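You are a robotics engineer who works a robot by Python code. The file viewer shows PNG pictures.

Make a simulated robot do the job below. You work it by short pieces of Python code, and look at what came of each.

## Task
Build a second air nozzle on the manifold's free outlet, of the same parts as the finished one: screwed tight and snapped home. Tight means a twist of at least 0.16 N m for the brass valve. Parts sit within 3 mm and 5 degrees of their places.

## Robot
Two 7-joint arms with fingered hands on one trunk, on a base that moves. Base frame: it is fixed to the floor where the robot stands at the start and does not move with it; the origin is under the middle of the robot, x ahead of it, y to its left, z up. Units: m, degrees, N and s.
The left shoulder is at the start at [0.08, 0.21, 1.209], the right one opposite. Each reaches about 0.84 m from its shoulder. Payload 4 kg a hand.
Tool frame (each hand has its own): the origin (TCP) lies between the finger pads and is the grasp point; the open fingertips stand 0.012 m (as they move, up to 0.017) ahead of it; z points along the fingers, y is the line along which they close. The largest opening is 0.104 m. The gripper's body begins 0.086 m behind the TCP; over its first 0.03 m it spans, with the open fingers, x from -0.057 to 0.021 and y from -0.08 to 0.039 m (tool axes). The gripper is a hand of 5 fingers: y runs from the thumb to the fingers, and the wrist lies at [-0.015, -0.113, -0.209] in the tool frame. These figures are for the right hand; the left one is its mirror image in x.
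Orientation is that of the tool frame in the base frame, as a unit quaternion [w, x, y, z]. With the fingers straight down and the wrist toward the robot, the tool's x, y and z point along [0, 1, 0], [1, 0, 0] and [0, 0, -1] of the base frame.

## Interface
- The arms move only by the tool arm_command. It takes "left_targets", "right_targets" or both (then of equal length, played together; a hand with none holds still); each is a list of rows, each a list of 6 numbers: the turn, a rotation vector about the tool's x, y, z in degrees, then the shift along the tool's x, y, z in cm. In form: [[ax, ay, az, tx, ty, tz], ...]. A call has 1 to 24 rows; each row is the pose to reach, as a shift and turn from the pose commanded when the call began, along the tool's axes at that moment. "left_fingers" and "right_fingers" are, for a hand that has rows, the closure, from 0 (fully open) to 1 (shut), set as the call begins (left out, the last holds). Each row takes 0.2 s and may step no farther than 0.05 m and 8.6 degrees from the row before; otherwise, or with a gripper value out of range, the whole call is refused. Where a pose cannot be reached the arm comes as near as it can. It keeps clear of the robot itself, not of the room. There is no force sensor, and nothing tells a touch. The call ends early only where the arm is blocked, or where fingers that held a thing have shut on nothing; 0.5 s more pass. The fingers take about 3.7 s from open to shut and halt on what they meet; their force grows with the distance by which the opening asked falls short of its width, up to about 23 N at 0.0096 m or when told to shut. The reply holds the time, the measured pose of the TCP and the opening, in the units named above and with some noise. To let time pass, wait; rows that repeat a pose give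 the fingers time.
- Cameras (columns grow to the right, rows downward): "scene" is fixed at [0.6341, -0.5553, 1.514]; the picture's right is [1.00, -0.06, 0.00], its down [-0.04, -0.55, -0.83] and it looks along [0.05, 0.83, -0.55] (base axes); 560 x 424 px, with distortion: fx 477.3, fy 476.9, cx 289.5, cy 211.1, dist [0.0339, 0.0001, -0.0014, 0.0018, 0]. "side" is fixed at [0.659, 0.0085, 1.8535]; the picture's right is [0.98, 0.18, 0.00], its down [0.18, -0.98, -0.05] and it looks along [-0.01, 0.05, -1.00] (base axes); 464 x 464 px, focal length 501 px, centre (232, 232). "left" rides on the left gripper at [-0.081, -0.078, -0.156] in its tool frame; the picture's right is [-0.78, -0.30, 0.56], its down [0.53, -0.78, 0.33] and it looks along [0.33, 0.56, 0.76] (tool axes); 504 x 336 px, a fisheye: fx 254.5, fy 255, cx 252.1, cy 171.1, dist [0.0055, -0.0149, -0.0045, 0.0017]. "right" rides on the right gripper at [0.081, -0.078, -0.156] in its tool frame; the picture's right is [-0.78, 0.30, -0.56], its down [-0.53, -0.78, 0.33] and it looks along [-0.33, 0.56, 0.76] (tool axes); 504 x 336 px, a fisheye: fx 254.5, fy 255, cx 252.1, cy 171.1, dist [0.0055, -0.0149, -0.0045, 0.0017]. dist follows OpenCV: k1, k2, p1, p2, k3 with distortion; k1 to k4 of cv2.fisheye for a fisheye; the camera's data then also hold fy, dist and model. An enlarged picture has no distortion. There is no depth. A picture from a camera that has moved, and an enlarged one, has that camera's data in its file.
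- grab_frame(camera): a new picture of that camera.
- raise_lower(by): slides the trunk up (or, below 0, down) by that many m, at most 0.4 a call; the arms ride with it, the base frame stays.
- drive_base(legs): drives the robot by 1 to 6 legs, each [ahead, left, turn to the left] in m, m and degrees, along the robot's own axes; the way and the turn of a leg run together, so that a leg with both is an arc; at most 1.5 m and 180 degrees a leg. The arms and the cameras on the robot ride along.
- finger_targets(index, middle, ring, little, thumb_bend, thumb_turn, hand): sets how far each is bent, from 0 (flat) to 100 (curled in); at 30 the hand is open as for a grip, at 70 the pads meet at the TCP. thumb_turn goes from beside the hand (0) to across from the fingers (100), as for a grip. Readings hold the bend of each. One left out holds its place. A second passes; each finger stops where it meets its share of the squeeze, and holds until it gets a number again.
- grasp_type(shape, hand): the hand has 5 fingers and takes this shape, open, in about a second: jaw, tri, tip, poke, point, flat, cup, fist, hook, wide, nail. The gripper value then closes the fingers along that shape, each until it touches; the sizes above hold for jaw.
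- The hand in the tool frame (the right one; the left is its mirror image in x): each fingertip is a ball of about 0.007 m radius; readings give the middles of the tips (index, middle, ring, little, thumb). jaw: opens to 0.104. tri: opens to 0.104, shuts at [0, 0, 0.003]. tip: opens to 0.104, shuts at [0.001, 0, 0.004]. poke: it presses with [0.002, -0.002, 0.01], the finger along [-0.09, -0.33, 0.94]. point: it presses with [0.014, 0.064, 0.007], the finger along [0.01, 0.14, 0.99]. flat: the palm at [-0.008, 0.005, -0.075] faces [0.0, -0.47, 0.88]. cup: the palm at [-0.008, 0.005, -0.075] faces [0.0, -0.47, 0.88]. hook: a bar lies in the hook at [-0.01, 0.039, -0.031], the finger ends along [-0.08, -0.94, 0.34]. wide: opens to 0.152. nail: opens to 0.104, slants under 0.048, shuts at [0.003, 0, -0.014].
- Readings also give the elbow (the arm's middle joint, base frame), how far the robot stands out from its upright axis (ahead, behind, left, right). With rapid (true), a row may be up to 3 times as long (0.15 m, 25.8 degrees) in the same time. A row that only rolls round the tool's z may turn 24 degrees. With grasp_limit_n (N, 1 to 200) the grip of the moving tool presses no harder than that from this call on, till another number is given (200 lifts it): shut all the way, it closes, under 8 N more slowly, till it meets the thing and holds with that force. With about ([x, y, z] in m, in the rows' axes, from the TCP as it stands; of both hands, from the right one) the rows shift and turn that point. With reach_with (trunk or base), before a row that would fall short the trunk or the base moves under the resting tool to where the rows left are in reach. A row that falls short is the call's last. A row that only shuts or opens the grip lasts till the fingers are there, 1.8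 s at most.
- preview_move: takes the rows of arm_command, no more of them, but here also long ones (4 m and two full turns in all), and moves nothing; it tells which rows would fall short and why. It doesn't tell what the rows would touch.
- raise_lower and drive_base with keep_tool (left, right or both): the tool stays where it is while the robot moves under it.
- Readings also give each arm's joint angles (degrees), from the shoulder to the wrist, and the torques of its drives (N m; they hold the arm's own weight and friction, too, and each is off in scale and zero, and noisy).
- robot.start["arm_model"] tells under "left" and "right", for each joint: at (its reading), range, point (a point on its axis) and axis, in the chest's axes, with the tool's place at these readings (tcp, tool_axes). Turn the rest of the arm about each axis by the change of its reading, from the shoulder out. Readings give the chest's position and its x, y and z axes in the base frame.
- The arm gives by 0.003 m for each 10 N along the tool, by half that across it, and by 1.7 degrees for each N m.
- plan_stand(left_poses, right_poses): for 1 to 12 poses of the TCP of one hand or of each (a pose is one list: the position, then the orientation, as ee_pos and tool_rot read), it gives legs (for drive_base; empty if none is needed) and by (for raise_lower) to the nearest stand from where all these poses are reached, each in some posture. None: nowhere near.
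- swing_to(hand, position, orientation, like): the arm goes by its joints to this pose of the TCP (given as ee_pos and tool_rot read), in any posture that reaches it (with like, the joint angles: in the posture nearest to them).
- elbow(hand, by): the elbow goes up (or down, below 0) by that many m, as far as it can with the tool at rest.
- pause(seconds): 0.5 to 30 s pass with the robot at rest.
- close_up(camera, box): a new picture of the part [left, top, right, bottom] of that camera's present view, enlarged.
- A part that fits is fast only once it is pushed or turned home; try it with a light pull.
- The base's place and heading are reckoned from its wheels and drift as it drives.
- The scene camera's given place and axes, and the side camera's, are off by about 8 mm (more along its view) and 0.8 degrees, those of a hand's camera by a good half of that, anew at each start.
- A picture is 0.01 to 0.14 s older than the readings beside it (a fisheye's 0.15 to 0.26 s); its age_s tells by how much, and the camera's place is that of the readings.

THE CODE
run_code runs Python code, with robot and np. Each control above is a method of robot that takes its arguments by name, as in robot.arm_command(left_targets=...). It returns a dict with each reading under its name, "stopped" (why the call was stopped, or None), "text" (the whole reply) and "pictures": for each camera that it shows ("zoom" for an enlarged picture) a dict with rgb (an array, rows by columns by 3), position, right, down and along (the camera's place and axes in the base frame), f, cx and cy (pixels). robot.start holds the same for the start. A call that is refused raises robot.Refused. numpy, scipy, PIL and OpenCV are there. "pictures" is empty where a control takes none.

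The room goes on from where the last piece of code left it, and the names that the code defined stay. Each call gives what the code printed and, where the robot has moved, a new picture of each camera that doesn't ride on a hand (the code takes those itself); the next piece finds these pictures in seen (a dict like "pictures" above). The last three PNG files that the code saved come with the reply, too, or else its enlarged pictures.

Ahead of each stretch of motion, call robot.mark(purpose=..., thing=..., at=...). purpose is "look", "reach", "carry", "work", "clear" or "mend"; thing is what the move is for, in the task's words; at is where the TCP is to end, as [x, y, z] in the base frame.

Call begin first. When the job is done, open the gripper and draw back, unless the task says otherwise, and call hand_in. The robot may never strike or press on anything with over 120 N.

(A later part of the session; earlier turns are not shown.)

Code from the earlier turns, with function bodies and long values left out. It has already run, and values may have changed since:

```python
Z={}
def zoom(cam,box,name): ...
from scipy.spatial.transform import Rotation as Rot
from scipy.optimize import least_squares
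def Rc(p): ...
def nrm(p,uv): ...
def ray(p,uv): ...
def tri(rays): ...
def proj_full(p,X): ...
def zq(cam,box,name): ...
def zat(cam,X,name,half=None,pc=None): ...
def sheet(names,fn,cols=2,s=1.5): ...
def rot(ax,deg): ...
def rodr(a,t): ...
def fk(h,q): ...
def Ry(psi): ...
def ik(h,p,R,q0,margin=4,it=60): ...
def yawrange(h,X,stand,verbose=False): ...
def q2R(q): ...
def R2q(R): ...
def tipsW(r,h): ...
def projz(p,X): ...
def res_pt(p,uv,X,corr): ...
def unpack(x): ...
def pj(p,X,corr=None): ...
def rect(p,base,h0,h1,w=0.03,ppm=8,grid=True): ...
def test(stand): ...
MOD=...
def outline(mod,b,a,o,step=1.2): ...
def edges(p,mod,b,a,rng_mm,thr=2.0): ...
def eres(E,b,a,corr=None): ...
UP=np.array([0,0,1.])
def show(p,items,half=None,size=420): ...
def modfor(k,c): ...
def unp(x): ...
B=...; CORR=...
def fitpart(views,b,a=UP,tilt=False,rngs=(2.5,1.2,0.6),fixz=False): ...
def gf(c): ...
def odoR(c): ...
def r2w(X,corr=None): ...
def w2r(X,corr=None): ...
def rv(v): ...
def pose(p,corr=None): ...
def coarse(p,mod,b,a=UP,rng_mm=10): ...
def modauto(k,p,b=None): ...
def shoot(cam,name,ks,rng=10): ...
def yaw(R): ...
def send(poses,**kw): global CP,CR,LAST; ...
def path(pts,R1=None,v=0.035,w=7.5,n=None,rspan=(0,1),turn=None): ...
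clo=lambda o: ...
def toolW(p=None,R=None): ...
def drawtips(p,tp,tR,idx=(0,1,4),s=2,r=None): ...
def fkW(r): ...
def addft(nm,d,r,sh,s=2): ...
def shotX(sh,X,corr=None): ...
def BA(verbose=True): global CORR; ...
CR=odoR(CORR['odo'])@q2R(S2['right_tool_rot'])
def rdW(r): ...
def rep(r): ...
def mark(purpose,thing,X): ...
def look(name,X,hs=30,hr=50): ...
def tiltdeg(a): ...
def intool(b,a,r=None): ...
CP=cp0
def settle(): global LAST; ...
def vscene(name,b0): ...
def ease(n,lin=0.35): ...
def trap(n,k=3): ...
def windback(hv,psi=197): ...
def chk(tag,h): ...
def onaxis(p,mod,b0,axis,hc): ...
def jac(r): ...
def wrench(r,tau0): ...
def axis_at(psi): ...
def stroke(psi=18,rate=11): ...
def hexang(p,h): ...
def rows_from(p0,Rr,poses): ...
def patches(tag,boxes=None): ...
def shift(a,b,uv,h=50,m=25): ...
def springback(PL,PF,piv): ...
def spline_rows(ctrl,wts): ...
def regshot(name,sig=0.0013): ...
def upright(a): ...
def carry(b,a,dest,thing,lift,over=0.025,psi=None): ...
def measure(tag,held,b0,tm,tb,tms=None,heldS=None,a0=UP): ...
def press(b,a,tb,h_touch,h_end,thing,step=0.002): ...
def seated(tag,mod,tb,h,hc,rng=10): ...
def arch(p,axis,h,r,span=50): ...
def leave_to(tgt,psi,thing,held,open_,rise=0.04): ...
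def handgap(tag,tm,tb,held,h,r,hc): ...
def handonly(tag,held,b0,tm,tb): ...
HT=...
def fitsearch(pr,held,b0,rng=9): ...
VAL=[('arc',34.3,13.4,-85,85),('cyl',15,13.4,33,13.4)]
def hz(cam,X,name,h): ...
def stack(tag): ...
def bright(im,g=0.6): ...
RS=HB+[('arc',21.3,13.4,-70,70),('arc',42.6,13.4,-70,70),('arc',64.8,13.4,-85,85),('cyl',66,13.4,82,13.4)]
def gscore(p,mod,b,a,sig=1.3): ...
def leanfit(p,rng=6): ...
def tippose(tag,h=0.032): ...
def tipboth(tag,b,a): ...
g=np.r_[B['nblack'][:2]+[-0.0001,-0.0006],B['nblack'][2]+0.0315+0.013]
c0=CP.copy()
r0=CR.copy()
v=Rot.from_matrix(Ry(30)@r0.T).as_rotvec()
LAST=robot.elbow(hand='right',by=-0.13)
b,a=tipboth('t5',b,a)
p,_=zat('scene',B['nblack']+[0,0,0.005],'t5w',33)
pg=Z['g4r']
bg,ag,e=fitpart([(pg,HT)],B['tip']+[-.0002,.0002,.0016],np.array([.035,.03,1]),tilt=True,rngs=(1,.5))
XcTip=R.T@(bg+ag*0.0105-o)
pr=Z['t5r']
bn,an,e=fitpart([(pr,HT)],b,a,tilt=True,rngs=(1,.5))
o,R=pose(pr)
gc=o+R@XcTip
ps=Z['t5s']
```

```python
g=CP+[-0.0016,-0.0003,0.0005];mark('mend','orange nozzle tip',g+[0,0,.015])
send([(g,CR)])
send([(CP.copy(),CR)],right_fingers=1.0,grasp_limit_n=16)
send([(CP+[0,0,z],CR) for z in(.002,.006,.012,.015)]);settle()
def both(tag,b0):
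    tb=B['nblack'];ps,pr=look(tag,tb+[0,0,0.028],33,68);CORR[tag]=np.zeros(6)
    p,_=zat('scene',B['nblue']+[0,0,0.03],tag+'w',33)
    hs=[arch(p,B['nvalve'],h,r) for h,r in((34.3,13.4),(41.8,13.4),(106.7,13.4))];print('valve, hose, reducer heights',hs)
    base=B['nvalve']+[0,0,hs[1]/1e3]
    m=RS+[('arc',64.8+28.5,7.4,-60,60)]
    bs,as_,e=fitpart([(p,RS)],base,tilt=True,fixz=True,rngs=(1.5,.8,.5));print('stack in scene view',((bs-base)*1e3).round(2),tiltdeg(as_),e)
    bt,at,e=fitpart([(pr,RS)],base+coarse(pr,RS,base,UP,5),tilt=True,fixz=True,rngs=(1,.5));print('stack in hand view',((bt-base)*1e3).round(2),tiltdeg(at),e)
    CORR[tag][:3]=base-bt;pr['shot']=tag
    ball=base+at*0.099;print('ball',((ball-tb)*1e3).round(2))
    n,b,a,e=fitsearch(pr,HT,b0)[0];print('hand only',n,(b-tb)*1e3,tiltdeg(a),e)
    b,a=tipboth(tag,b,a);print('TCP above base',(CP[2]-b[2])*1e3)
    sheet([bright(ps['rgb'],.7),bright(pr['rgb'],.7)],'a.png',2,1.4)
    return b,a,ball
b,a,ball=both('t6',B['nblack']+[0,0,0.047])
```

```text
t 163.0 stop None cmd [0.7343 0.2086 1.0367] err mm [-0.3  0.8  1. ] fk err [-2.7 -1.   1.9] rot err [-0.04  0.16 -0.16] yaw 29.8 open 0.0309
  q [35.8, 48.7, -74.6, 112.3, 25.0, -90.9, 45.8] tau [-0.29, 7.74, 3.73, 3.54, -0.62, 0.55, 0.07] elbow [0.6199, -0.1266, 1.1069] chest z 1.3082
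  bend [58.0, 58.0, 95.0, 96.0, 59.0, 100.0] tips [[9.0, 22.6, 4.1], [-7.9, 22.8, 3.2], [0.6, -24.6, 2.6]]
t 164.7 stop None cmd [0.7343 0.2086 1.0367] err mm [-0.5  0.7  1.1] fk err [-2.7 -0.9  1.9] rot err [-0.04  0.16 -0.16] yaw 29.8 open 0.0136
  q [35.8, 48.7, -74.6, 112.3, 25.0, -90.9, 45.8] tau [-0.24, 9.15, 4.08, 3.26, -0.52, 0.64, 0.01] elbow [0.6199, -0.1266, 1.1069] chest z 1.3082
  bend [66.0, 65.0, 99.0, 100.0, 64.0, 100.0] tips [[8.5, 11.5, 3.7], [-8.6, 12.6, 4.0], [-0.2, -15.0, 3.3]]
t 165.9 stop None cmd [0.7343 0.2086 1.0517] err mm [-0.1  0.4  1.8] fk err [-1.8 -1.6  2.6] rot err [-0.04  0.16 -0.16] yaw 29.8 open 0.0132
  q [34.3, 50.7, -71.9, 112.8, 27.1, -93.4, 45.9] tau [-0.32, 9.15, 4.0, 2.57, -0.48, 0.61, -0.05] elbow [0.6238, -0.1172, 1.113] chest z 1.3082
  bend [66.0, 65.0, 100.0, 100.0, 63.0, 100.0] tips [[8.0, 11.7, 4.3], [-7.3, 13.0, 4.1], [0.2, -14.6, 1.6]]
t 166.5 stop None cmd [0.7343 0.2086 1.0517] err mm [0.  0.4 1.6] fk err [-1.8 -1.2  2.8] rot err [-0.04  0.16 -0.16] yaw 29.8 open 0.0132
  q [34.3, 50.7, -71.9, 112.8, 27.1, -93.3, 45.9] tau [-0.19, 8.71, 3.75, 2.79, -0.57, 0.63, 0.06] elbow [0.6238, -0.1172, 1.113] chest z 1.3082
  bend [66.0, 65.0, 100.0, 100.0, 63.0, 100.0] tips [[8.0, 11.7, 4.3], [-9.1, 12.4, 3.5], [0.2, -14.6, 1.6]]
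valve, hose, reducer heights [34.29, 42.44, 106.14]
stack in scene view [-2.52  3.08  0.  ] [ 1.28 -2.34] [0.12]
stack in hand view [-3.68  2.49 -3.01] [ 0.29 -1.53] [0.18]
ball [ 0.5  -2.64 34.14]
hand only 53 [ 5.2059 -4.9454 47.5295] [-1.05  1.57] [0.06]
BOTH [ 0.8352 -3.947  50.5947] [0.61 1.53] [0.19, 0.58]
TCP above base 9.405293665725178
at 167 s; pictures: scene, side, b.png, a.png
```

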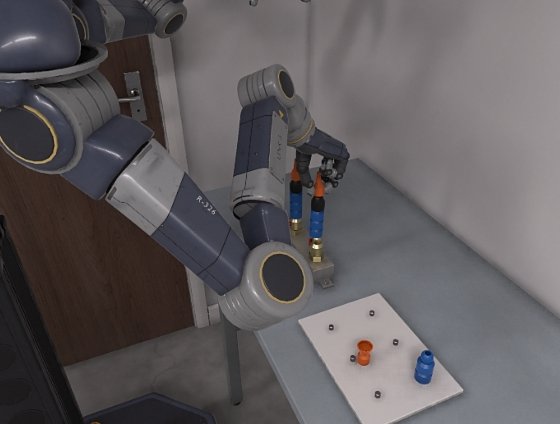

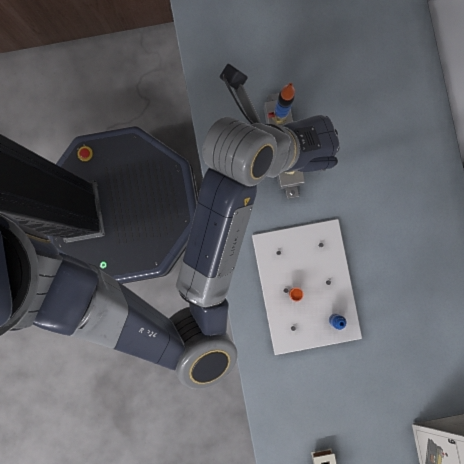

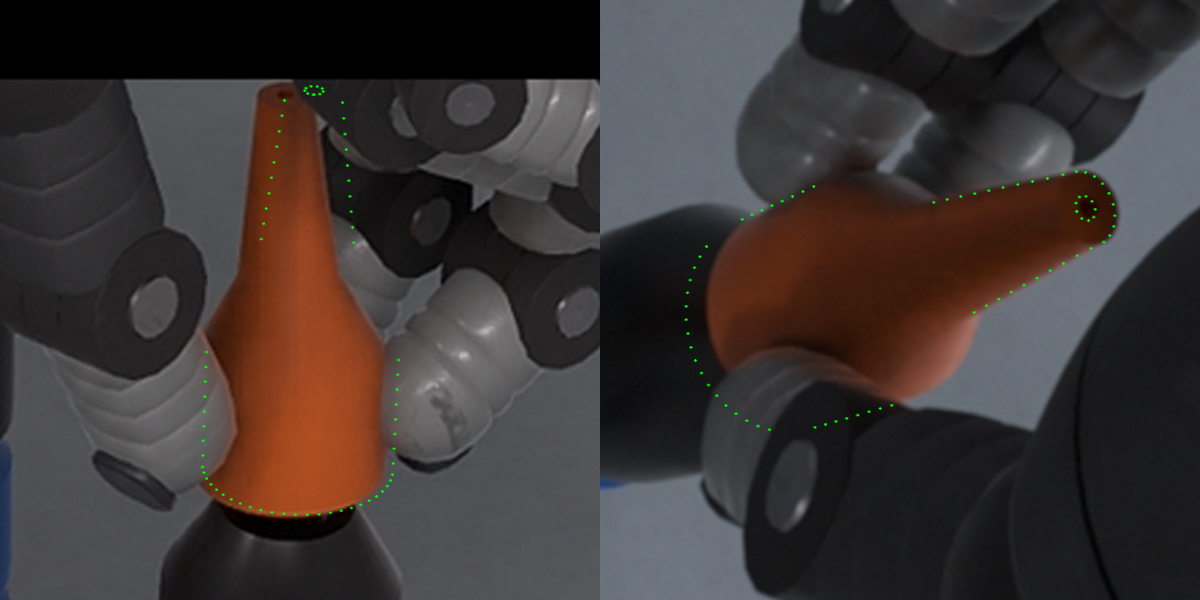

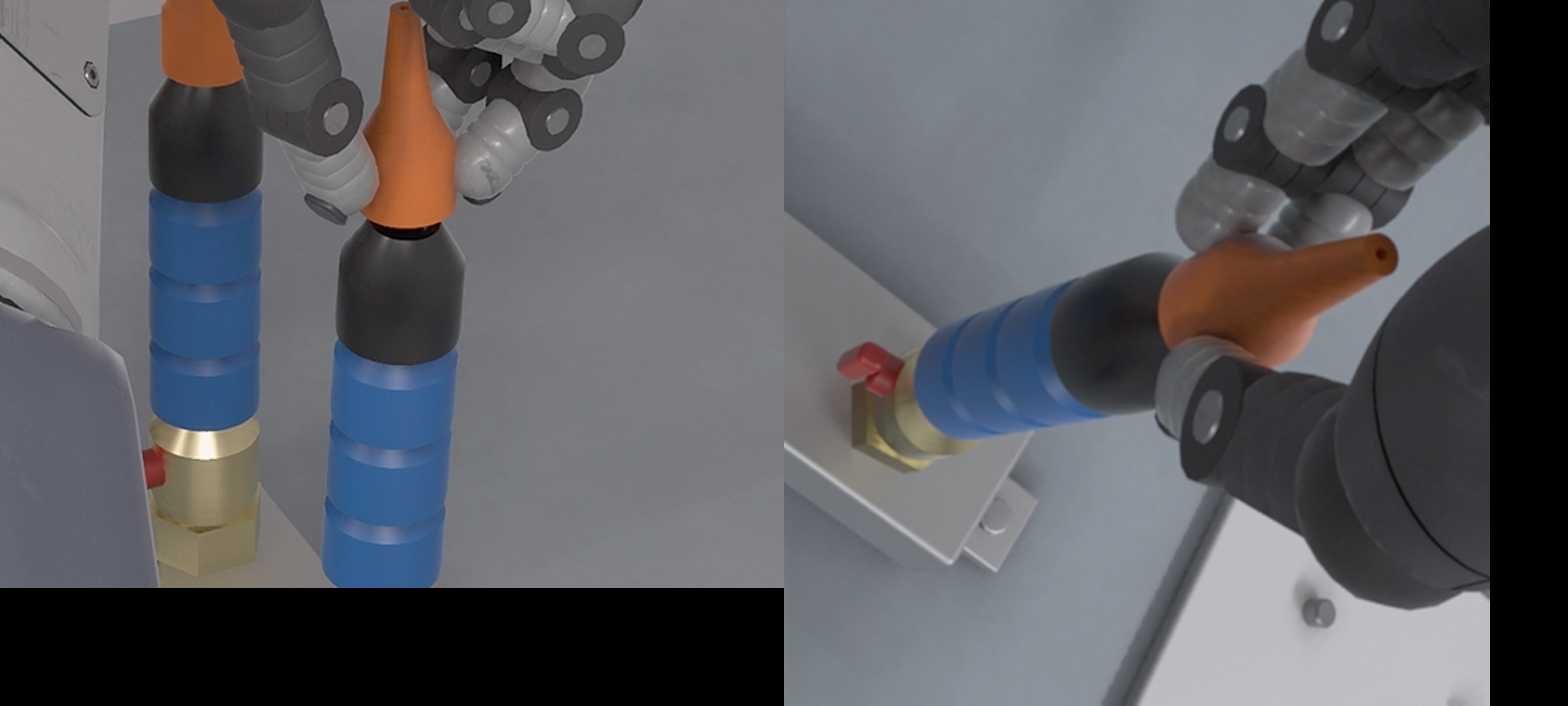

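```python
def joint(views,b,a):
    Es=[edges(p,m,bb,aa,.5) for p,m,bb,aa in views]
    x=least_squares(lambda x:np.concatenate([eres(E,b+x[:3]/1e3,np.r_[x[3:]/50,1]) for E in Es]),np.zeros(5),loss='soft_l1',f_scale=.2).x
    bb=b+x[:3]/1e3;aa=np.r_[x[3:]/50,1];aa/=np.linalg.norm(aa);return bb,aa,[round(float(np.median(np.abs(eres(E,bb,aa)))),2) for E in Es]
def search(p,mod,b0,tilts,rng=6,a0=UP):
    out=[]
    for tx in tilts:
        for ty in tilts:
            a1=a0/a0[2]+np.radians([tx,ty,0])
            b,a,e=fitpart([(p,mod)],b0+coarse(p,mod,b0,a1,rng),a1,tilt=True,fixz=True,rngs=(1.2,.6))
            E=edges(p,mod,b,a,.5,thr=3);out.append((int((np.abs(eres(E,b,a))<0.2).sum()),b,a,e))
    return max(out,key=lambda x:x[0])
def survey(tag,hb,ht):
    """hose foot near hb and tip foot near ht (m above the valve's foot)"""
    V=B['nvalve'];pr=hz('right',V+[0,0,ht-0.008],tag+'r',72);CORR[tag]=np.zeros(6);pr['shot']=tag
    prv=hz('right',V+[0,0,0.085],tag+'rv',46);prv['shot']=tag
    bt,_,e=fitpart([(prv,VAL+[('arc',13.4,13.4,-70,70)])],V+coarse(prv,VAL+[('arc',13.4,13.4,-70,70)],V,UP,3.5),fixz=True,rngs=(1,.5));CORR[tag][:3]=V-bt;print('shot',((V-bt)*1e3).round(1),e)
    s1,_=zat('scene',V+[0,0,0.075],tag+'s1',34);s2,_=zat('scene',V+[0,0,ht+0.012],tag+'s2',32)
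    out=[]
    for nm,ph,pS,mh,ms_,h,tl in(('hose',prv,s1,RS,RS,hb,(-3,0,3)),('tip',pr,s2,HT,MOD['tip'],ht,(-5,0,5))):
        _,b1,a1,_=search(ph,mh,V+[0,0,h],tl);_,b2,a2,_=search(pS,ms_,V+[0,0,h],tl)
        b,a,e=joint([(ph,mh,b1,a1),(pS,ms_,b2,a2)],V+[0,0,h],UP);print(nm,((b-V)*1e3).round(2),tiltdeg(a),e,'single-view tilts',tiltdeg(a1),tiltdeg(a2));out+=[b,a]
    bh,ah,bt,at=out;d=bt-bh;print('tip above reducer foot',round(d@ah*1e3-64.85,2),'sideways',((d-ah*(d@ah))*1e3).round(2),'TCP above tip foot',round((CP[2]-bt[2])*1e3,1))
    sheet([bright(i,.8) for i in(show(s1,[(RS,bh,ah),(VAL,V,UP)],half=215,size=560),show(s2,[(MOD['tip'],bt,at),(RS[-2:],bh,ah)],half=190,size=560),show(pr,[(RS,bh,ah),(VAL,V,UP),(HT,bt,at)],half=240,size=560))],'a.png',3,1)
    return out
bh,ah,bt,at=survey('u1',0.0562,0.154)
```

```text
shot [0.7 1.7 0.6] [0.1]
hose [-2.03  3.47 57.65] [ 1.4  -2.17] [0.06, 0.1] single-view tilts [ 1.56 -2.22] [ 1.42 -2.25]
tip [  0.47  -0.2  155.26] [-1.99  1.81] [0.1, 0.07] single-view tilts [-1.71  1.75] [-1.61  2.16]
tip above reducer foot 32.86 sideways [ 0.11  0.03 -0.  ] TCP above tip foot 12.0
at 167 s; pictures: a.png
```

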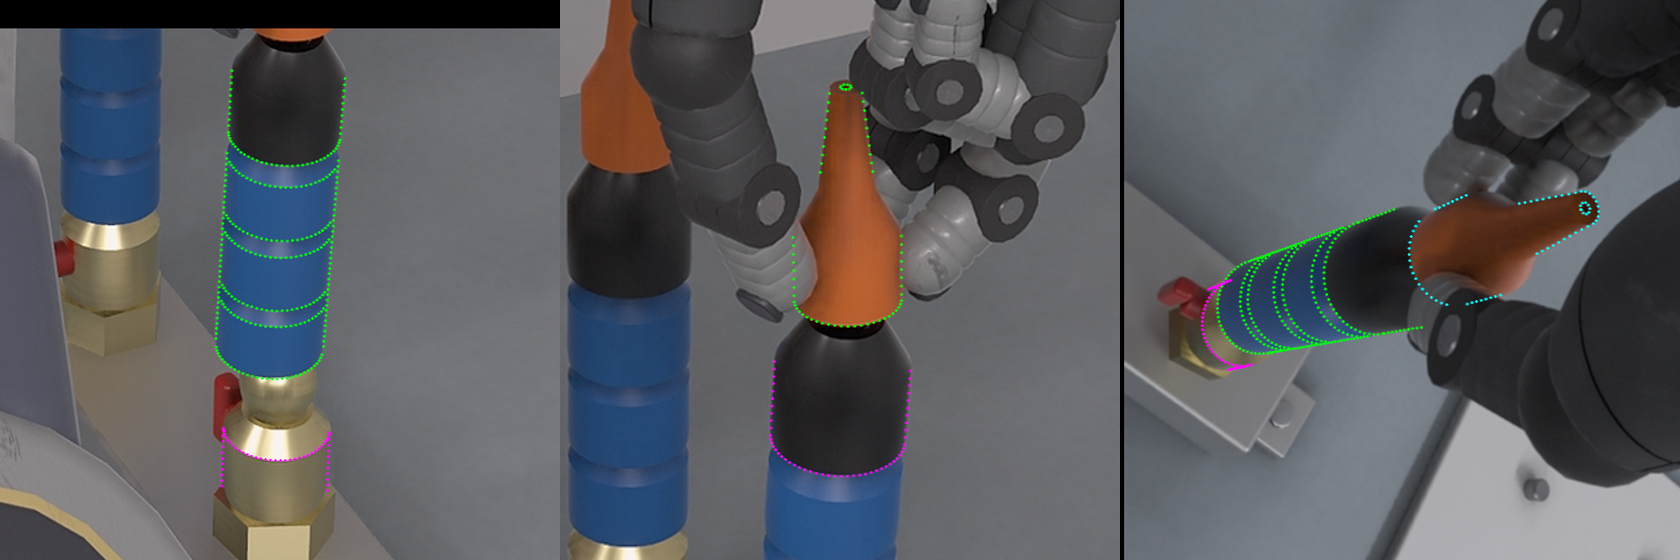

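```python
def repose(b,a,dest,n=3):
    D=upright(a);p2=dest+D@(CP-b);c0=CP.copy();r0=CR.copy();v=Rot.from_matrix(D).as_rotvec()
    return [(c0+(p2-c0)*f,rv(v*f)@r0) for f in ease(n)]
poses=repose(bh,ah,B['nvalve']+[0,0,0.060])
mark('mend','blue hose',poses[-1][0]);send(poses);settle()
bh,ah,bt,at=survey('u2',0.060,0.1577)
```

```text
t 167.6 stop None cmd [0.7337 0.2093 1.0541] err mm [ 0.9 -0.4  2.3] fk err [-2.8 -0.9  2.2] rot err [0.09 0.09 0.09] yaw 30.1 open 0.0125
  q [32.4, 52.0, -72.5, 112.8, 25.9, -95.3, 46.4] tau [-0.35, 9.15, 3.72, 2.34, -0.69, 0.54, -0.02] elbow [0.6324, -0.114, 1.118] chest z 1.3082
  bend [68.0, 65.0, 100.0, 100.0, 64.0, 100.0] tips [[8.7, 10.4, 2.9], [-9.1, 12.4, 3.5], [0.3, -14.6, 3.4]]
t 168.1 stop None cmd [0.7337 0.2093 1.0541] err mm [0.7 1.  2. ] fk err [-2.7 -0.2  2.3] rot err [-0.07  0.05  0.19] yaw 30.2 open 0.0124
  q [32.1, 52.1, -72.4, 112.6, 25.9, -95.4, 46.5] tau [-0.23, 9.59, 3.83, 2.34, -0.59, 0.62, 0.07] elbow [0.6355, -0.1111, 1.1228] chest z 1.3082
  bend [68.0, 65.0, 100.0, 100.0, 64.0, 100.0] tips [[9.9, 9.8, 2.5], [-9.1, 12.4, 3.5], [0.3, -14.6, 3.4]]
shot [0.8 0.8 0.8] [0.16]
hose [-1.31  3.38 60.61] [ 0.36 -1.76] [0.07, 0.09] single-view tilts [ 0.44 -1.82] [ 0.38 -1.89]
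tip [ -0.68   0.08 158.22] [-3.13  2.55] [0.09, 0.1] single-view tilts [-2.31  2.4 ] [-3.41  1.62]
tip above reducer foot 32.82 sideways [ 0.02 -0.29 -0.01] TCP above tip foot 11.5
at 168 s; pictures: scene, side, a.png
```

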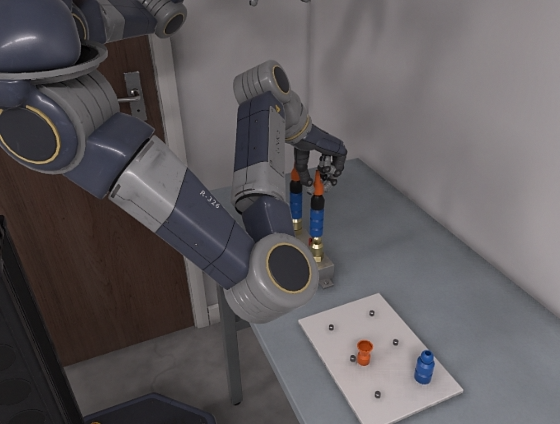

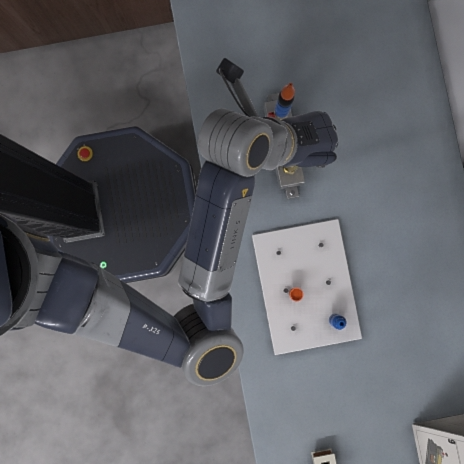

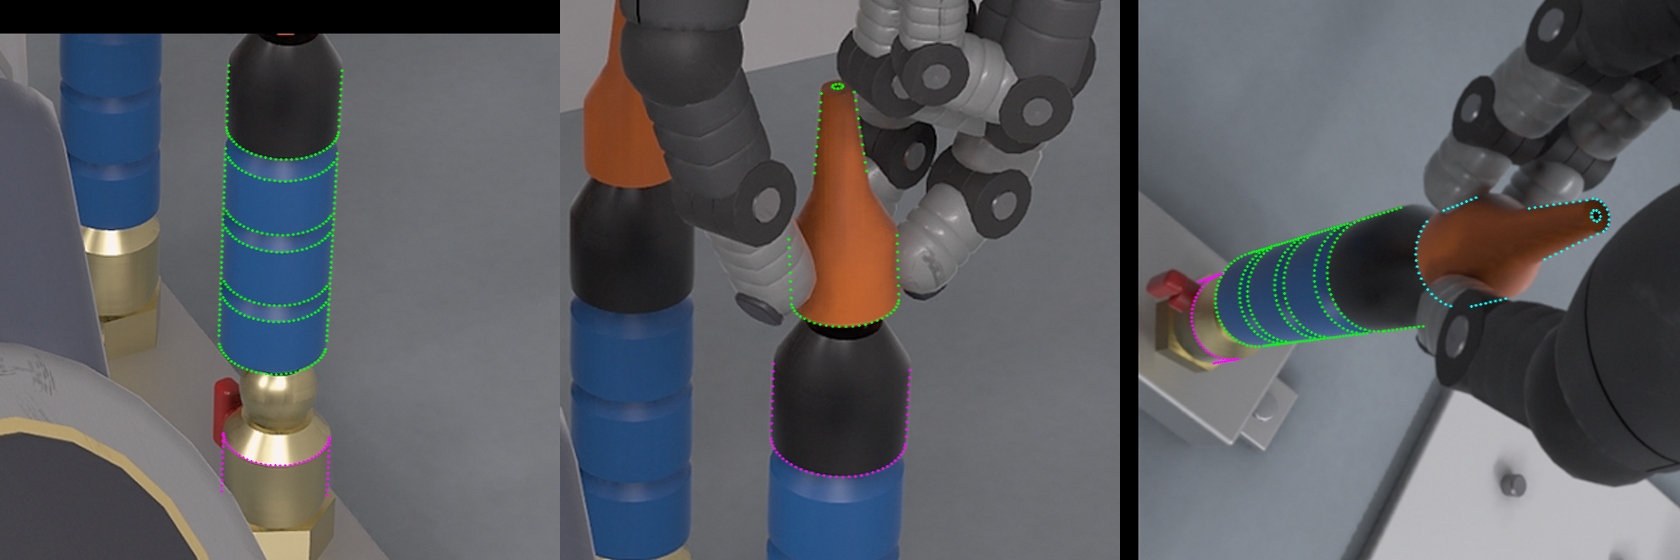

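```python
c0=CP.copy();A_=np.array([1.4,-3.7]);E_=np.array([0.5,0.0])
seq=[(A_*.7,59.3),(A_,57.3),(A_,54.3),(A_*.7+E_*.3,52.2),(A_*.3+E_*.7,50.6),(E_,49),(E_,47),(E_,45.5)]
poses=[(c0+np.r_[l,h-60.6]/1e3,CR) for l,h in seq]
mark('mend','blue hose',poses[-1][0]);send(poses);settle()
bh,ah,bt,at=survey('u3',0.0455,0.143)
```

```text
t 170.1 stop None cmd [0.7342 0.2093 1.039 ] err mm [0.6 0.7 1.2] fk err [-2.7 -1.4  2. ] rot err [-0.07  0.05  0.19] yaw 30.2 open 0.0126
  q [33.7, 49.8, -74.6, 112.1, 23.7, -93.1, 45.9] tau [-0.84, 8.32, 3.82, 3.17, -0.68, 0.72, 0.09] elbow [0.6258, -0.1175, 1.109] chest z 1.3082
  bend [68.0, 65.0, 100.0, 100.0, 64.0, 100.0] tips [[9.9, 9.8, 2.5], [-8.2, 13.4, 4.4], [0.3, -14.6, 3.4]]
t 170.6 stop None cmd [0.7342 0.2093 1.039 ] err mm [0.5 0.8 1.2] fk err [-2.7 -1.3  2. ] rot err [-0.07  0.05  0.19] yaw 30.2 open 0.0127
  q [33.7, 49.8, -74.6, 112.1, 23.7, -93.1, 45.9] tau [-0.12, 8.62, 3.73, 3.27, -0.61, 0.66, 0.12] elbow [0.6258, -0.1175, 1.109] chest z 1.3082
  bend [67.0, 66.0, 100.0, 100.0, 64.0, 100.0] tips [[9.0, 10.9, 3.5], [-8.5, 13.4, 4.1], [0.6, -15.8, 2.7]]
shot [-1.5  3.1 -1.4] [0.14]
hose [-0.73  0.41 43.67] [-0.28  0.6 ] [1.74, 0.58] single-view tilts [-0.54  0.11] [-0.73  0.56]
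tip [ -1.19   0.1  142.31] [-3.89  3.45] [1.18, 0.29] single-view tilts [-3.52  3.29] [-3.83  3.25]
tip above reducer foot 33.78 sideways [ 0.02 -1.33  0.01] TCP above tip foot 12.3
at 171 s; pictures: scene, side, a.png
```

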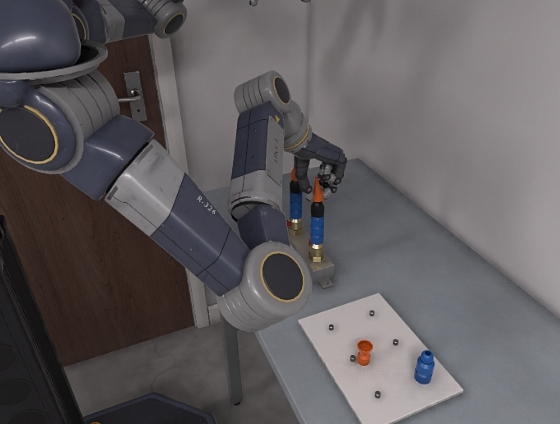

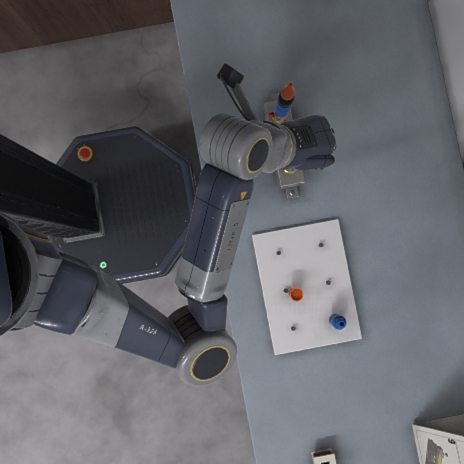

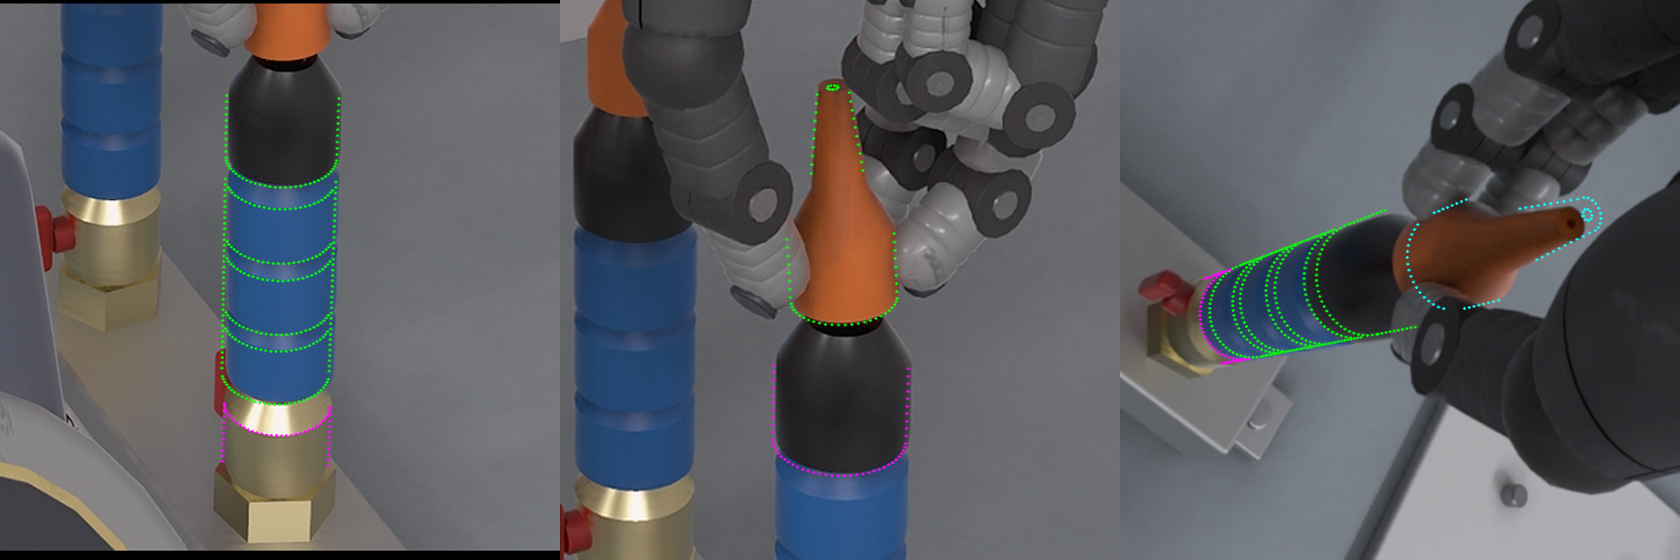

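```python
def survey(tag,hb,ht,prior=(0.9,1.1,0.8)):
    V=B['nvalve'];pr=hz('right',V+[0,0,ht-0.008],tag+'r',72);CORR[tag]=np.r_[np.array(prior)/1e3,0,0,0];pr['shot']=tag
    prv=hz('right',V+[0,0,0.085],tag+'rv',46);prv['shot']=tag;m=VAL+[('arc',13.4,13.4,-70,70),('arc',hb*1e3,13.4,-70,70)]
    bt,_,e=fitpart([(prv,m[:3])],V+coarse(prv,m,V,UP,2.0),fixz=True,rngs=(.8,.5));CORR[tag][:3]+=V-bt;print('shot',(CORR[tag][:3]*1e3).round(1),e)
    s1,_=zat('scene',V+[0,0,0.075],tag+'s1',34);s2,_=zat('scene',V+[0,0,ht+0.012],tag+'s2',32)
    out=[]
    for nm,ph,pS,mh,ms_,h,tl in(('hose',prv,s1,RS,RS,hb,(-1.5,0,1.5)),('tip',pr,s2,HT,MOD['tip'],ht,(-5,0,5))):
        _,b1,a1,_=search(ph,mh,V+[0,0,h],tl);_,b2,a2,_=search(pS,ms_,V+[0,0,h],tl)
        b,a,e=joint([(ph,mh,b1,a1),(pS,ms_,b2,a2)],V+[0,0,h],UP);print(nm,((b-V)*1e3).round(2),tiltdeg(a),e,'single-view tilts',tiltdeg(a1),tiltdeg(a2));out+=[b,a]
    bh,ah,bt,at=out;d=bt-bh;print('tip above reducer foot',round(d@ah*1e3-64.85,2),'sideways',((d-ah*(d@ah))*1e3).round(2),'TCP above tip foot',round((CP[2]-bt[2])*1e3,1))
    print('scene rims',[arch(s1,V,h,13.4) for h in(34.3,(bh-V)[2]*1e3,(bh-V)[2]*1e3+64.9)],arch(s2,V,(bt-V)[2]*1e3,10.45))
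    sheet([bright(i,.8) for i in(show(s1,[(RS,bh,ah),(VAL,V,UP)],half=215,size=560),show(s2,[(MOD['tip'],bt,at),(RS[-2:],bh,ah)],half=190,size=560),show(pr,[(RS,bh,ah),(VAL,V,UP),(HT,bt,at)],half=240,size=560))],'a.png',3,1)
    return out
bh,ah,bt,at=survey('u3',0.045,0.1428)
```

```text
shot [1.6 2.4 1.3] [0.16]
hose [ 0.37  0.24 44.41] [-0.66  0.19] [0.07, 0.09] single-view tilts [-0.61  0.07] [-0.79  0.51]
tip [ -0.91   0.19 142.71] [-3.74  3.58] [0.07, 0.13] single-view tilts [-2.83  3.34] [-3.84  3.26]
tip above reducer foot 33.46 sideways [-0.15 -0.37 -0.  ] TCP above tip foot 11.9
scene rims [34.2, 44.57, 109.76] 143.51
at 171 s; pictures: a.png
```

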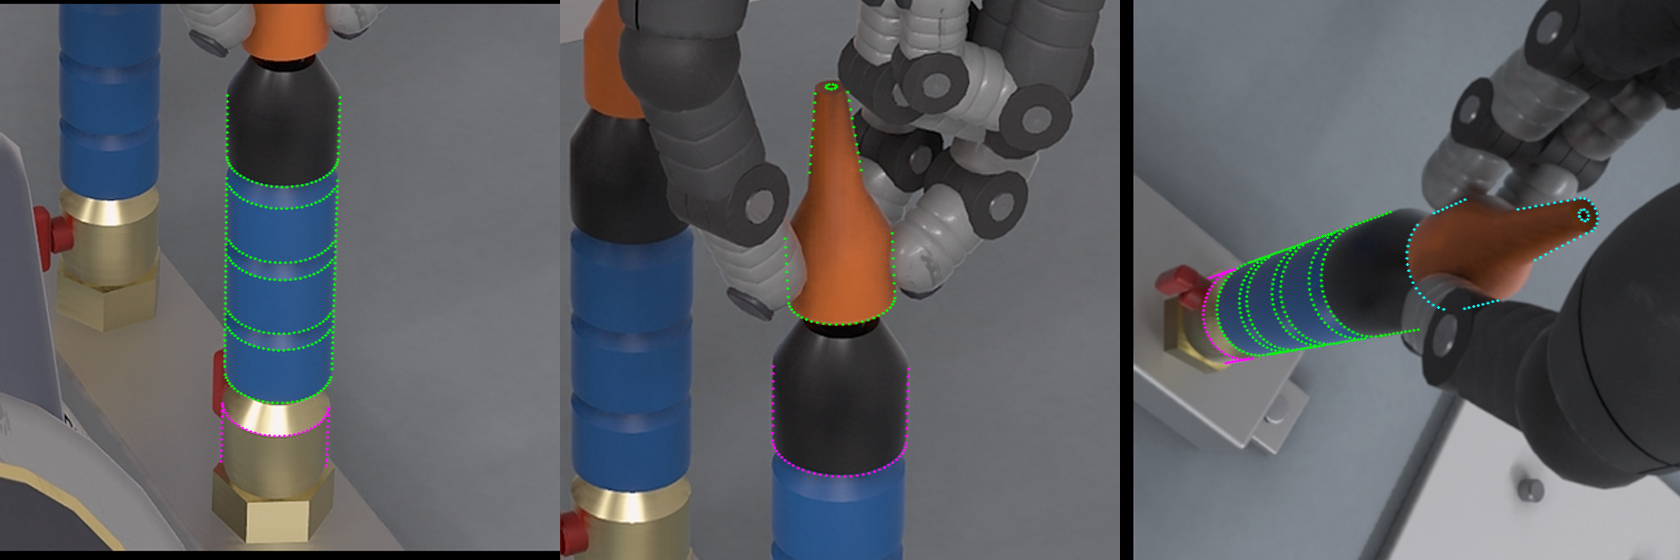

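```python
poses=repose(bt,at,B['nvalve']+[0,0,0.1427],4)
mark('mend','orange nozzle tip',poses[-1][0]);send(poses);settle()
bh,ah,bt,at=survey('u4',0.0445,0.1427,(1.3,1.7,1.0))
```

```text
t 172.1 stop None cmd [0.7358 0.2083 1.039 ] err mm [-1.9  0.1  0.6] fk err [-3.2 -1.6  1.5] rot err [-0.12  0.12  0.01] yaw 30.1 open 0.0128
  q [36.3, 48.1, -72.2, 111.6, 27.9, -90.6, 43.9] tau [-0.02, 8.41, 3.84, 3.3, -0.5, 0.76, 0.05] elbow [0.6152, -0.1233, 1.1037] chest z 1.3082
  bend [67.0, 66.0, 100.0, 100.0, 64.0, 100.0] tips [[9.0, 10.9, 3.5], [-8.7, 13.0, 2.7], [0.6, -15.8, 2.7]]
t 172.6 stop None cmd [0.7358 0.2083 1.039 ] err mm [-2.   0.2  0.7] fk err [-3.3 -1.7  1.2] rot err [-0.07 -0.04  0.27] yaw 30.3 open 0.0128
  q [36.3, 48.1, -72.3, 111.6, 27.8, -90.6, 43.9] tau [-0.41, 8.92, 3.41, 3.16, -0.45, 0.73, 0.03] elbow [0.6156, -0.1249, 1.1024] chest z 1.3082
  bend [67.0, 66.0, 100.0, 100.0, 64.0, 100.0] tips [[8.1, 11.3, 4.2], [-8.7, 13.0, 2.7], [0.0, -15.4, 2.9]]
shot [0.3 1.  0.4] [0.14]
hose [-0.3   0.15 43.44] [ 0.82 -0.9 ] [0.12, 0.12] single-view tilts [ 0.46 -0.82] [ 0.96 -1.07]
tip [  1.43  -0.62 140.54] [-1.29  1.3 ] [0.22, 0.16] single-view tilts [-1.54  1.79] [-1.01  1.18]
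tip above reducer foot 32.27 sideways [0.35 0.76 0.01] TCP above tip foot 14.0
scene rims [34.19, 43.84, 107.67] 140.68
at 173 s; pictures: scene, side, a.png
```

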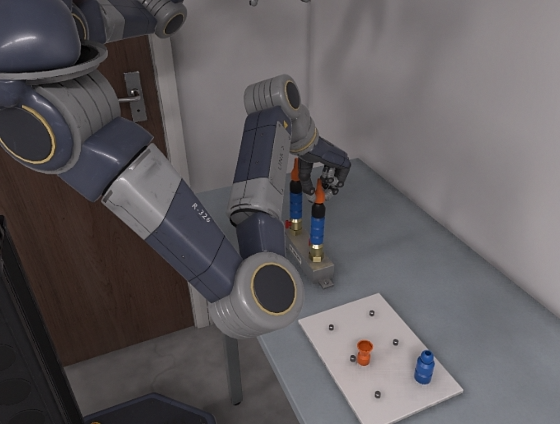

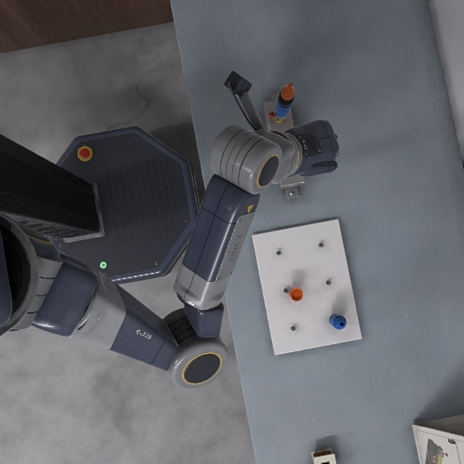

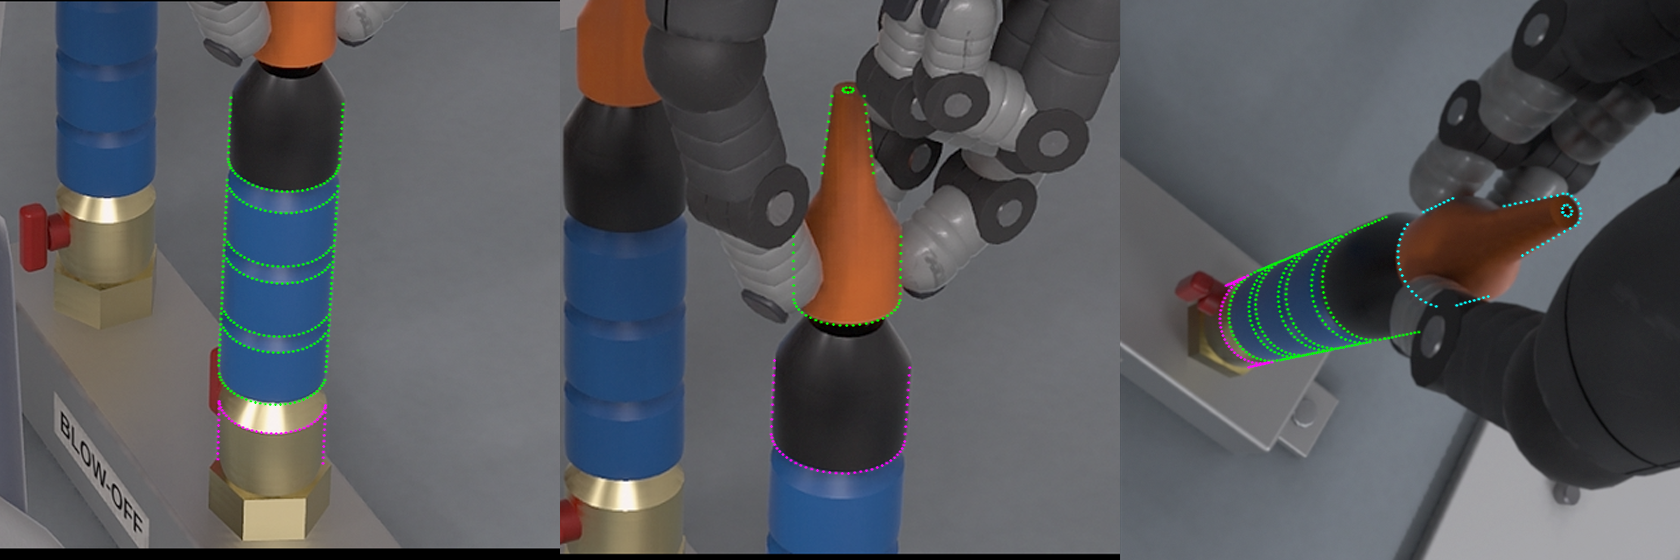

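```python
piv=bt+at*0.010
poses=repose(piv,np.array([np.radians(-1.7),np.radians(1.7),1]),piv+np.array([-1.0,0.75,-2.5])/1e3,4)
mark('work','orange nozzle tip',poses[-1][0]);send(poses);settle()
bh,ah,bt,at=survey('u5',0.0432,0.1385,(0.7,1.3,0.7))
```

```text
t 174.1 stop None cmd [0.735  0.2089 1.0365] err mm [ 0.1 -0.6  3.7] fk err [-3.  -0.8  3.3] rot err [0.05 0.26 0.2 ] yaw 30.3 open 0.0129
  q [37.1, 47.3, -71.2, 111.1, 29.8, -89.4, 43.1] tau [-0.13, 7.57, 3.02, 2.68, -0.1, 0.51, -0.02] elbow [0.6137, -0.1277, 1.1021] chest z 1.3083
  bend [68.0, 66.0, 100.0, 100.0, 64.0, 100.0] tips [[7.9, 9.6, 4.1], [-8.7, 13.0, 2.7], [-2.3, -14.8, 2.4]]
t 174.6 stop None cmd [0.735  0.2089 1.0365] err mm [ 0.1 -0.5  3.7] fk err [-2.6 -0.8  3.7] rot err [0.05 0.26 0.2 ] yaw 30.3 open 0.0129
  q [37.1, 47.3, -71.1, 111.1, 29.8, -89.4, 43.1] tau [0.03, 7.87, 2.81, 2.35, -0.18, 0.46, 0.02] elbow [0.6137, -0.1277, 1.1021] chest z 1.3082
  bend [68.0, 66.0, 100.0, 100.0, 64.0, 100.0] tips [[7.9, 9.6, 4.1], [-8.7, 13.0, 2.7], [-0.6, -14.9, 1.7]]
shot [1.2 1.6 1.2] [0.14]
hose [-0.23  0.33 43.26] [ 0.33 -0.32] [0.08, 0.11] single-view tilts [ 0.42 -0.36] [ 0.27 -0.15]
tip [  0.06  -0.56 141.46] [0.19 1.23] [0.14, 0.16] single-view tilts [1.11 0.91] [-0.11  1.11]
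tip above reducer foot 33.36 sideways [-0.28 -0.35 -0.  ] TCP above tip foot 10.6
scene rims [34.2, 43.61, 108.17] 141.17
at 175 s; pictures: scene, side, a.png
```

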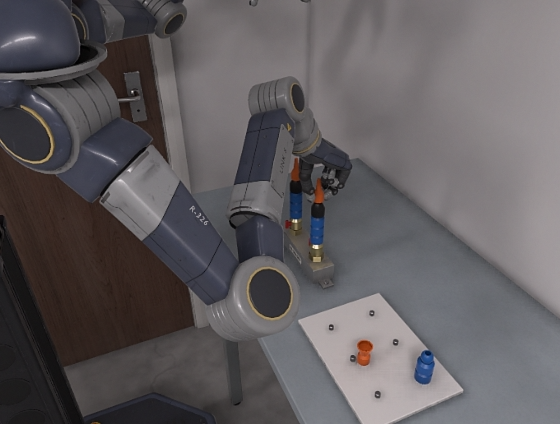

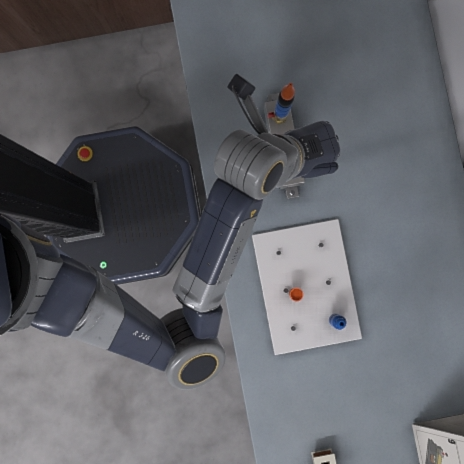

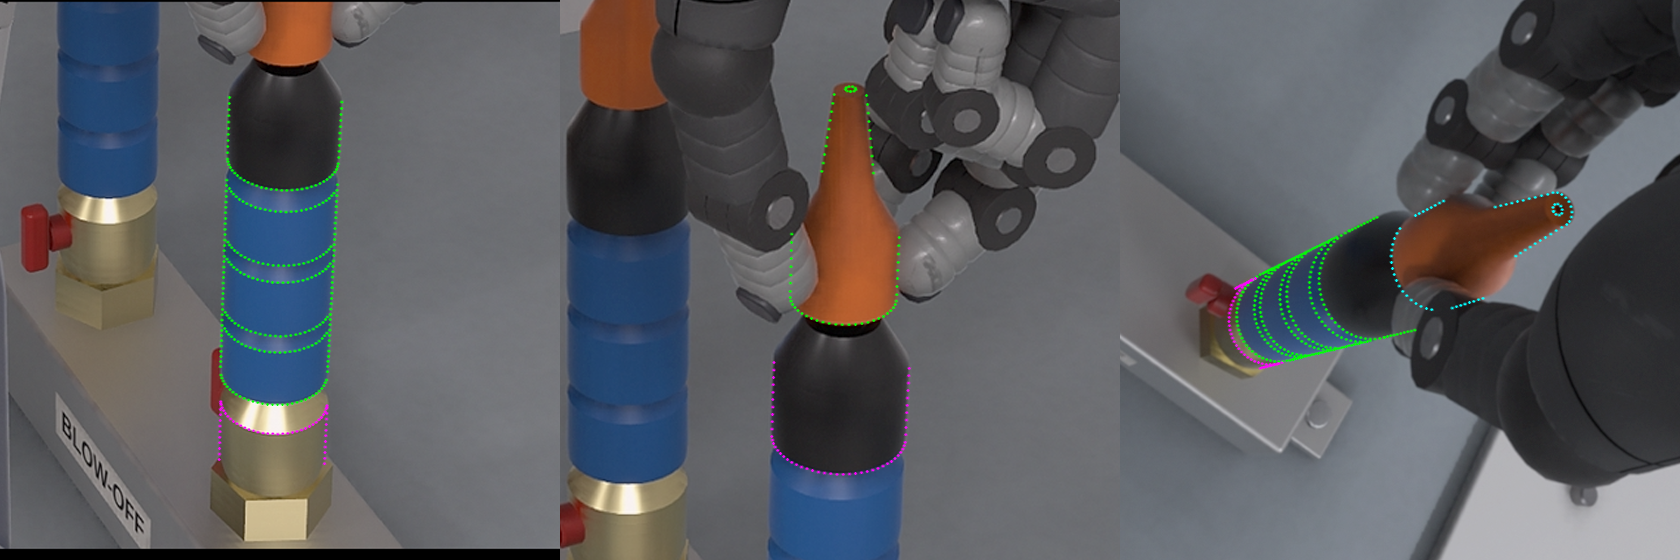

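```python
g=CP+np.array([-0.1,0.1,-3.6])/1e3;c0=CP.copy();mark('work','orange nozzle tip',g)
send([(c0+(g-c0)*f,CR) for f in(.35,.7,1)]);settle()
bh,ah,bt,at=survey('u6',0.0428,0.1385,(1.1,1.5,1.0))
```

```text
t 175.4 stop None cmd [0.7349 0.209  1.0329] err mm [0.5 0.5 4.2] fk err [-2.6 -0.7  5.2] rot err [-0.07  0.05  0.26] yaw 30.4 open 0.0131
  q [37.3, 46.9, -71.4, 111.0, 29.4, -89.0, 43.0] tau [-0.18, 6.99, 2.27, 1.34, 0.05, 0.07, -0.05] elbow [0.609, -0.1275, 1.0983] chest z 1.3083
  bend [68.0, 66.0, 100.0, 100.0, 64.0, 100.0] tips [[7.9, 9.6, 4.1], [-8.7, 13.0, 2.7], [-0.6, -14.9, 1.7]]
t 175.9 stop None cmd [0.7349 0.209  1.0329] err mm [0.5 0.4 4.2] fk err [-2.3 -0.9  4.8] rot err [-0.07  0.05  0.26] yaw 30.4 open 0.0131
  q [37.3, 46.9, -71.4, 110.9, 29.4, -89.0, 43.0] tau [-0.54, 6.9, 1.76, 1.55, 0.05, 0.05, -0.02] elbow [0.609, -0.1275, 1.0983] chest z 1.3083
  bend [68.0, 66.0, 100.0, 100.0, 64.0, 100.0] tips [[7.9, 9.6, 4.1], [-8.7, 13.0, 2.7], [-0.6, -14.9, 1.7]]
shot [1.6 1.6 1.3] [0.17]
hose [ 0.08 -0.09 42.24] [0.07 0.17] [0.1, 0.1] single-view tilts [0.07 0.2 ] [0.03 0.13]
tip [ -0.01   0.1  140.24] [0.91 0.9 ] [0.13, 0.2] single-view tilts [1.47 0.48] [0.65 0.67]
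tip above reducer foot 33.15 sideways [-0.2 -0.1  0. ] TCP above tip foot 8.2
scene rims [34.2, 42.38, 107.36] 140.29
at 176 s; pictures: scene, side, a.png
```

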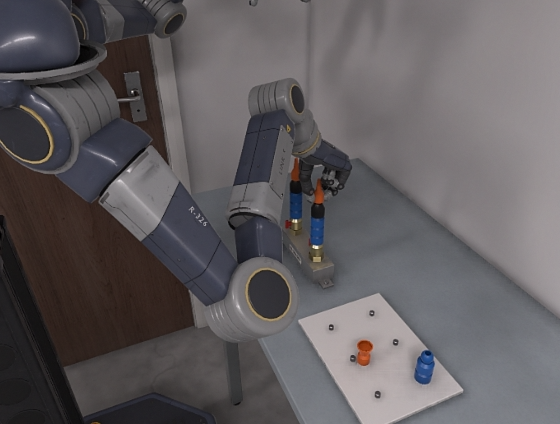

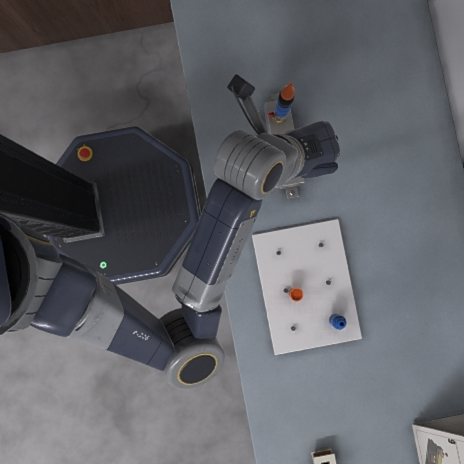

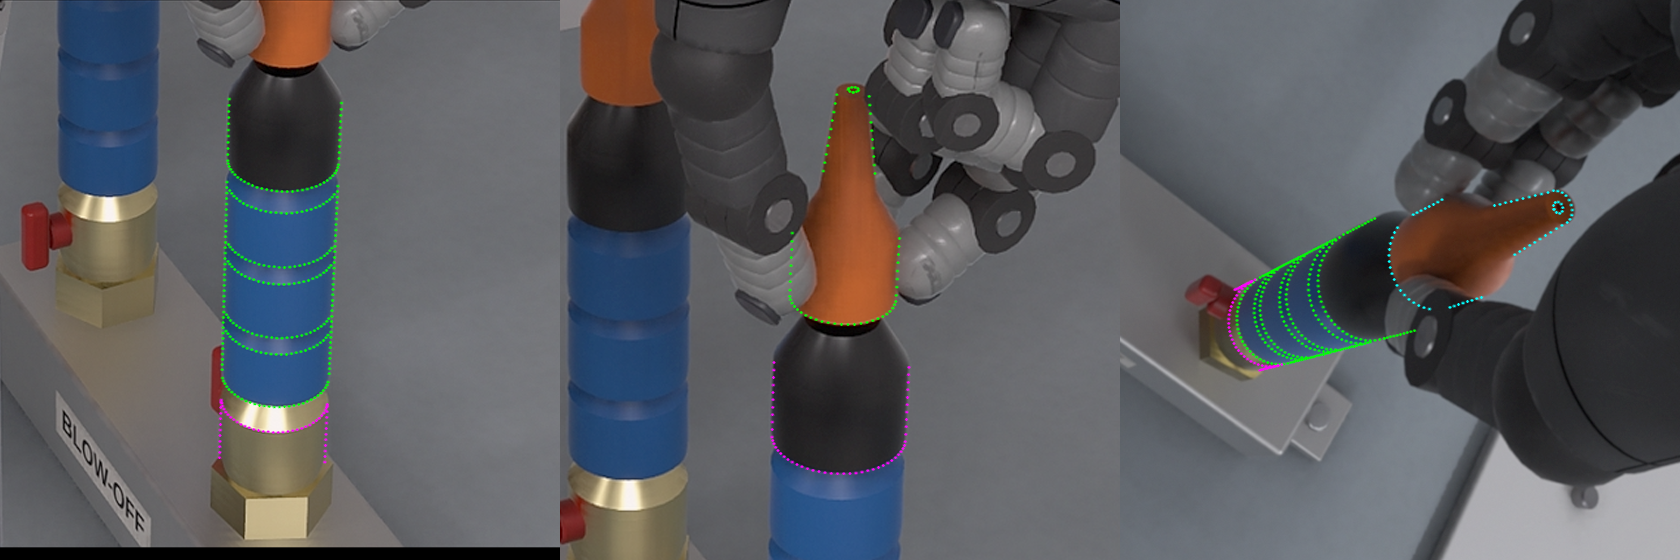

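```python
g=CP+np.array([0,0,5.4])/1e3;c0=CP.copy();mark('mend','orange nozzle tip',g)
send([(c0+(g-c0)*f,CR) for f in(.4,.75,1)]);settle()
bh,ah,bt,at=survey('u7',0.0425,0.141,(1.3,1.5,1.1))
```

```text
t 176.8 stop None cmd [0.7349 0.209  1.0383] err mm [1.3 1.5 1.2] fk err [-2.5 -1.   0.3] rot err [-0.05  0.31  0.2 ] yaw 30.3 open 0.013
  q [37.0, 47.2, -71.1, 110.9, 29.8, -89.5, 43.0] tau [0.08, 8.55, 3.82, 3.66, -0.56, 0.81, 0.05] elbow [0.6104, -0.1256, 1.1001] chest z 1.3082
  bend [68.0, 66.0, 100.0, 100.0, 64.0, 100.0] tips [[7.9, 9.6, 4.1], [-8.7, 13.0, 2.7], [-0.6, -14.9, 1.7]]
t 177.3 stop None cmd [0.7349 0.209  1.0383] err mm [1.3 1.5 1.3] fk err [-2.5 -0.9  0.3] rot err [-0.05  0.31  0.2 ] yaw 30.3 open 0.013
  q [37.0, 47.2, -71.1, 110.9, 29.8, -89.5, 43.0] tau [-0.11, 8.75, 3.54, 3.34, -0.57, 0.83, 0.03] elbow [0.6104, -0.1256, 1.1001] chest z 1.3082
  bend [68.0, 66.0, 100.0, 100.0, 64.0, 100.0] tips [[7.9, 9.6, 4.1], [-8.7, 13.0, 2.7], [-0.6, -14.9, 1.7]]
shot [1.6 1.3 1.3] [0.17]
hose [ 0.1  -0.1  42.24] [0.18 0.13] [0.1, 0.11] single-view tilts [0.14 0.14] [0.17 0.17]
tip [  0.11  -0.12 140.31] [1.18 0.8 ] [0.18, 0.17] single-view tilts [1.15 0.57] [0.69 0.24]
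tip above reducer foot 33.21 sideways [-0.29 -0.25  0.  ] TCP above tip foot 13.6
scene rims [34.19, 42.4, 107.3] 140.2
at 177 s; pictures: scene, side, a.png
```

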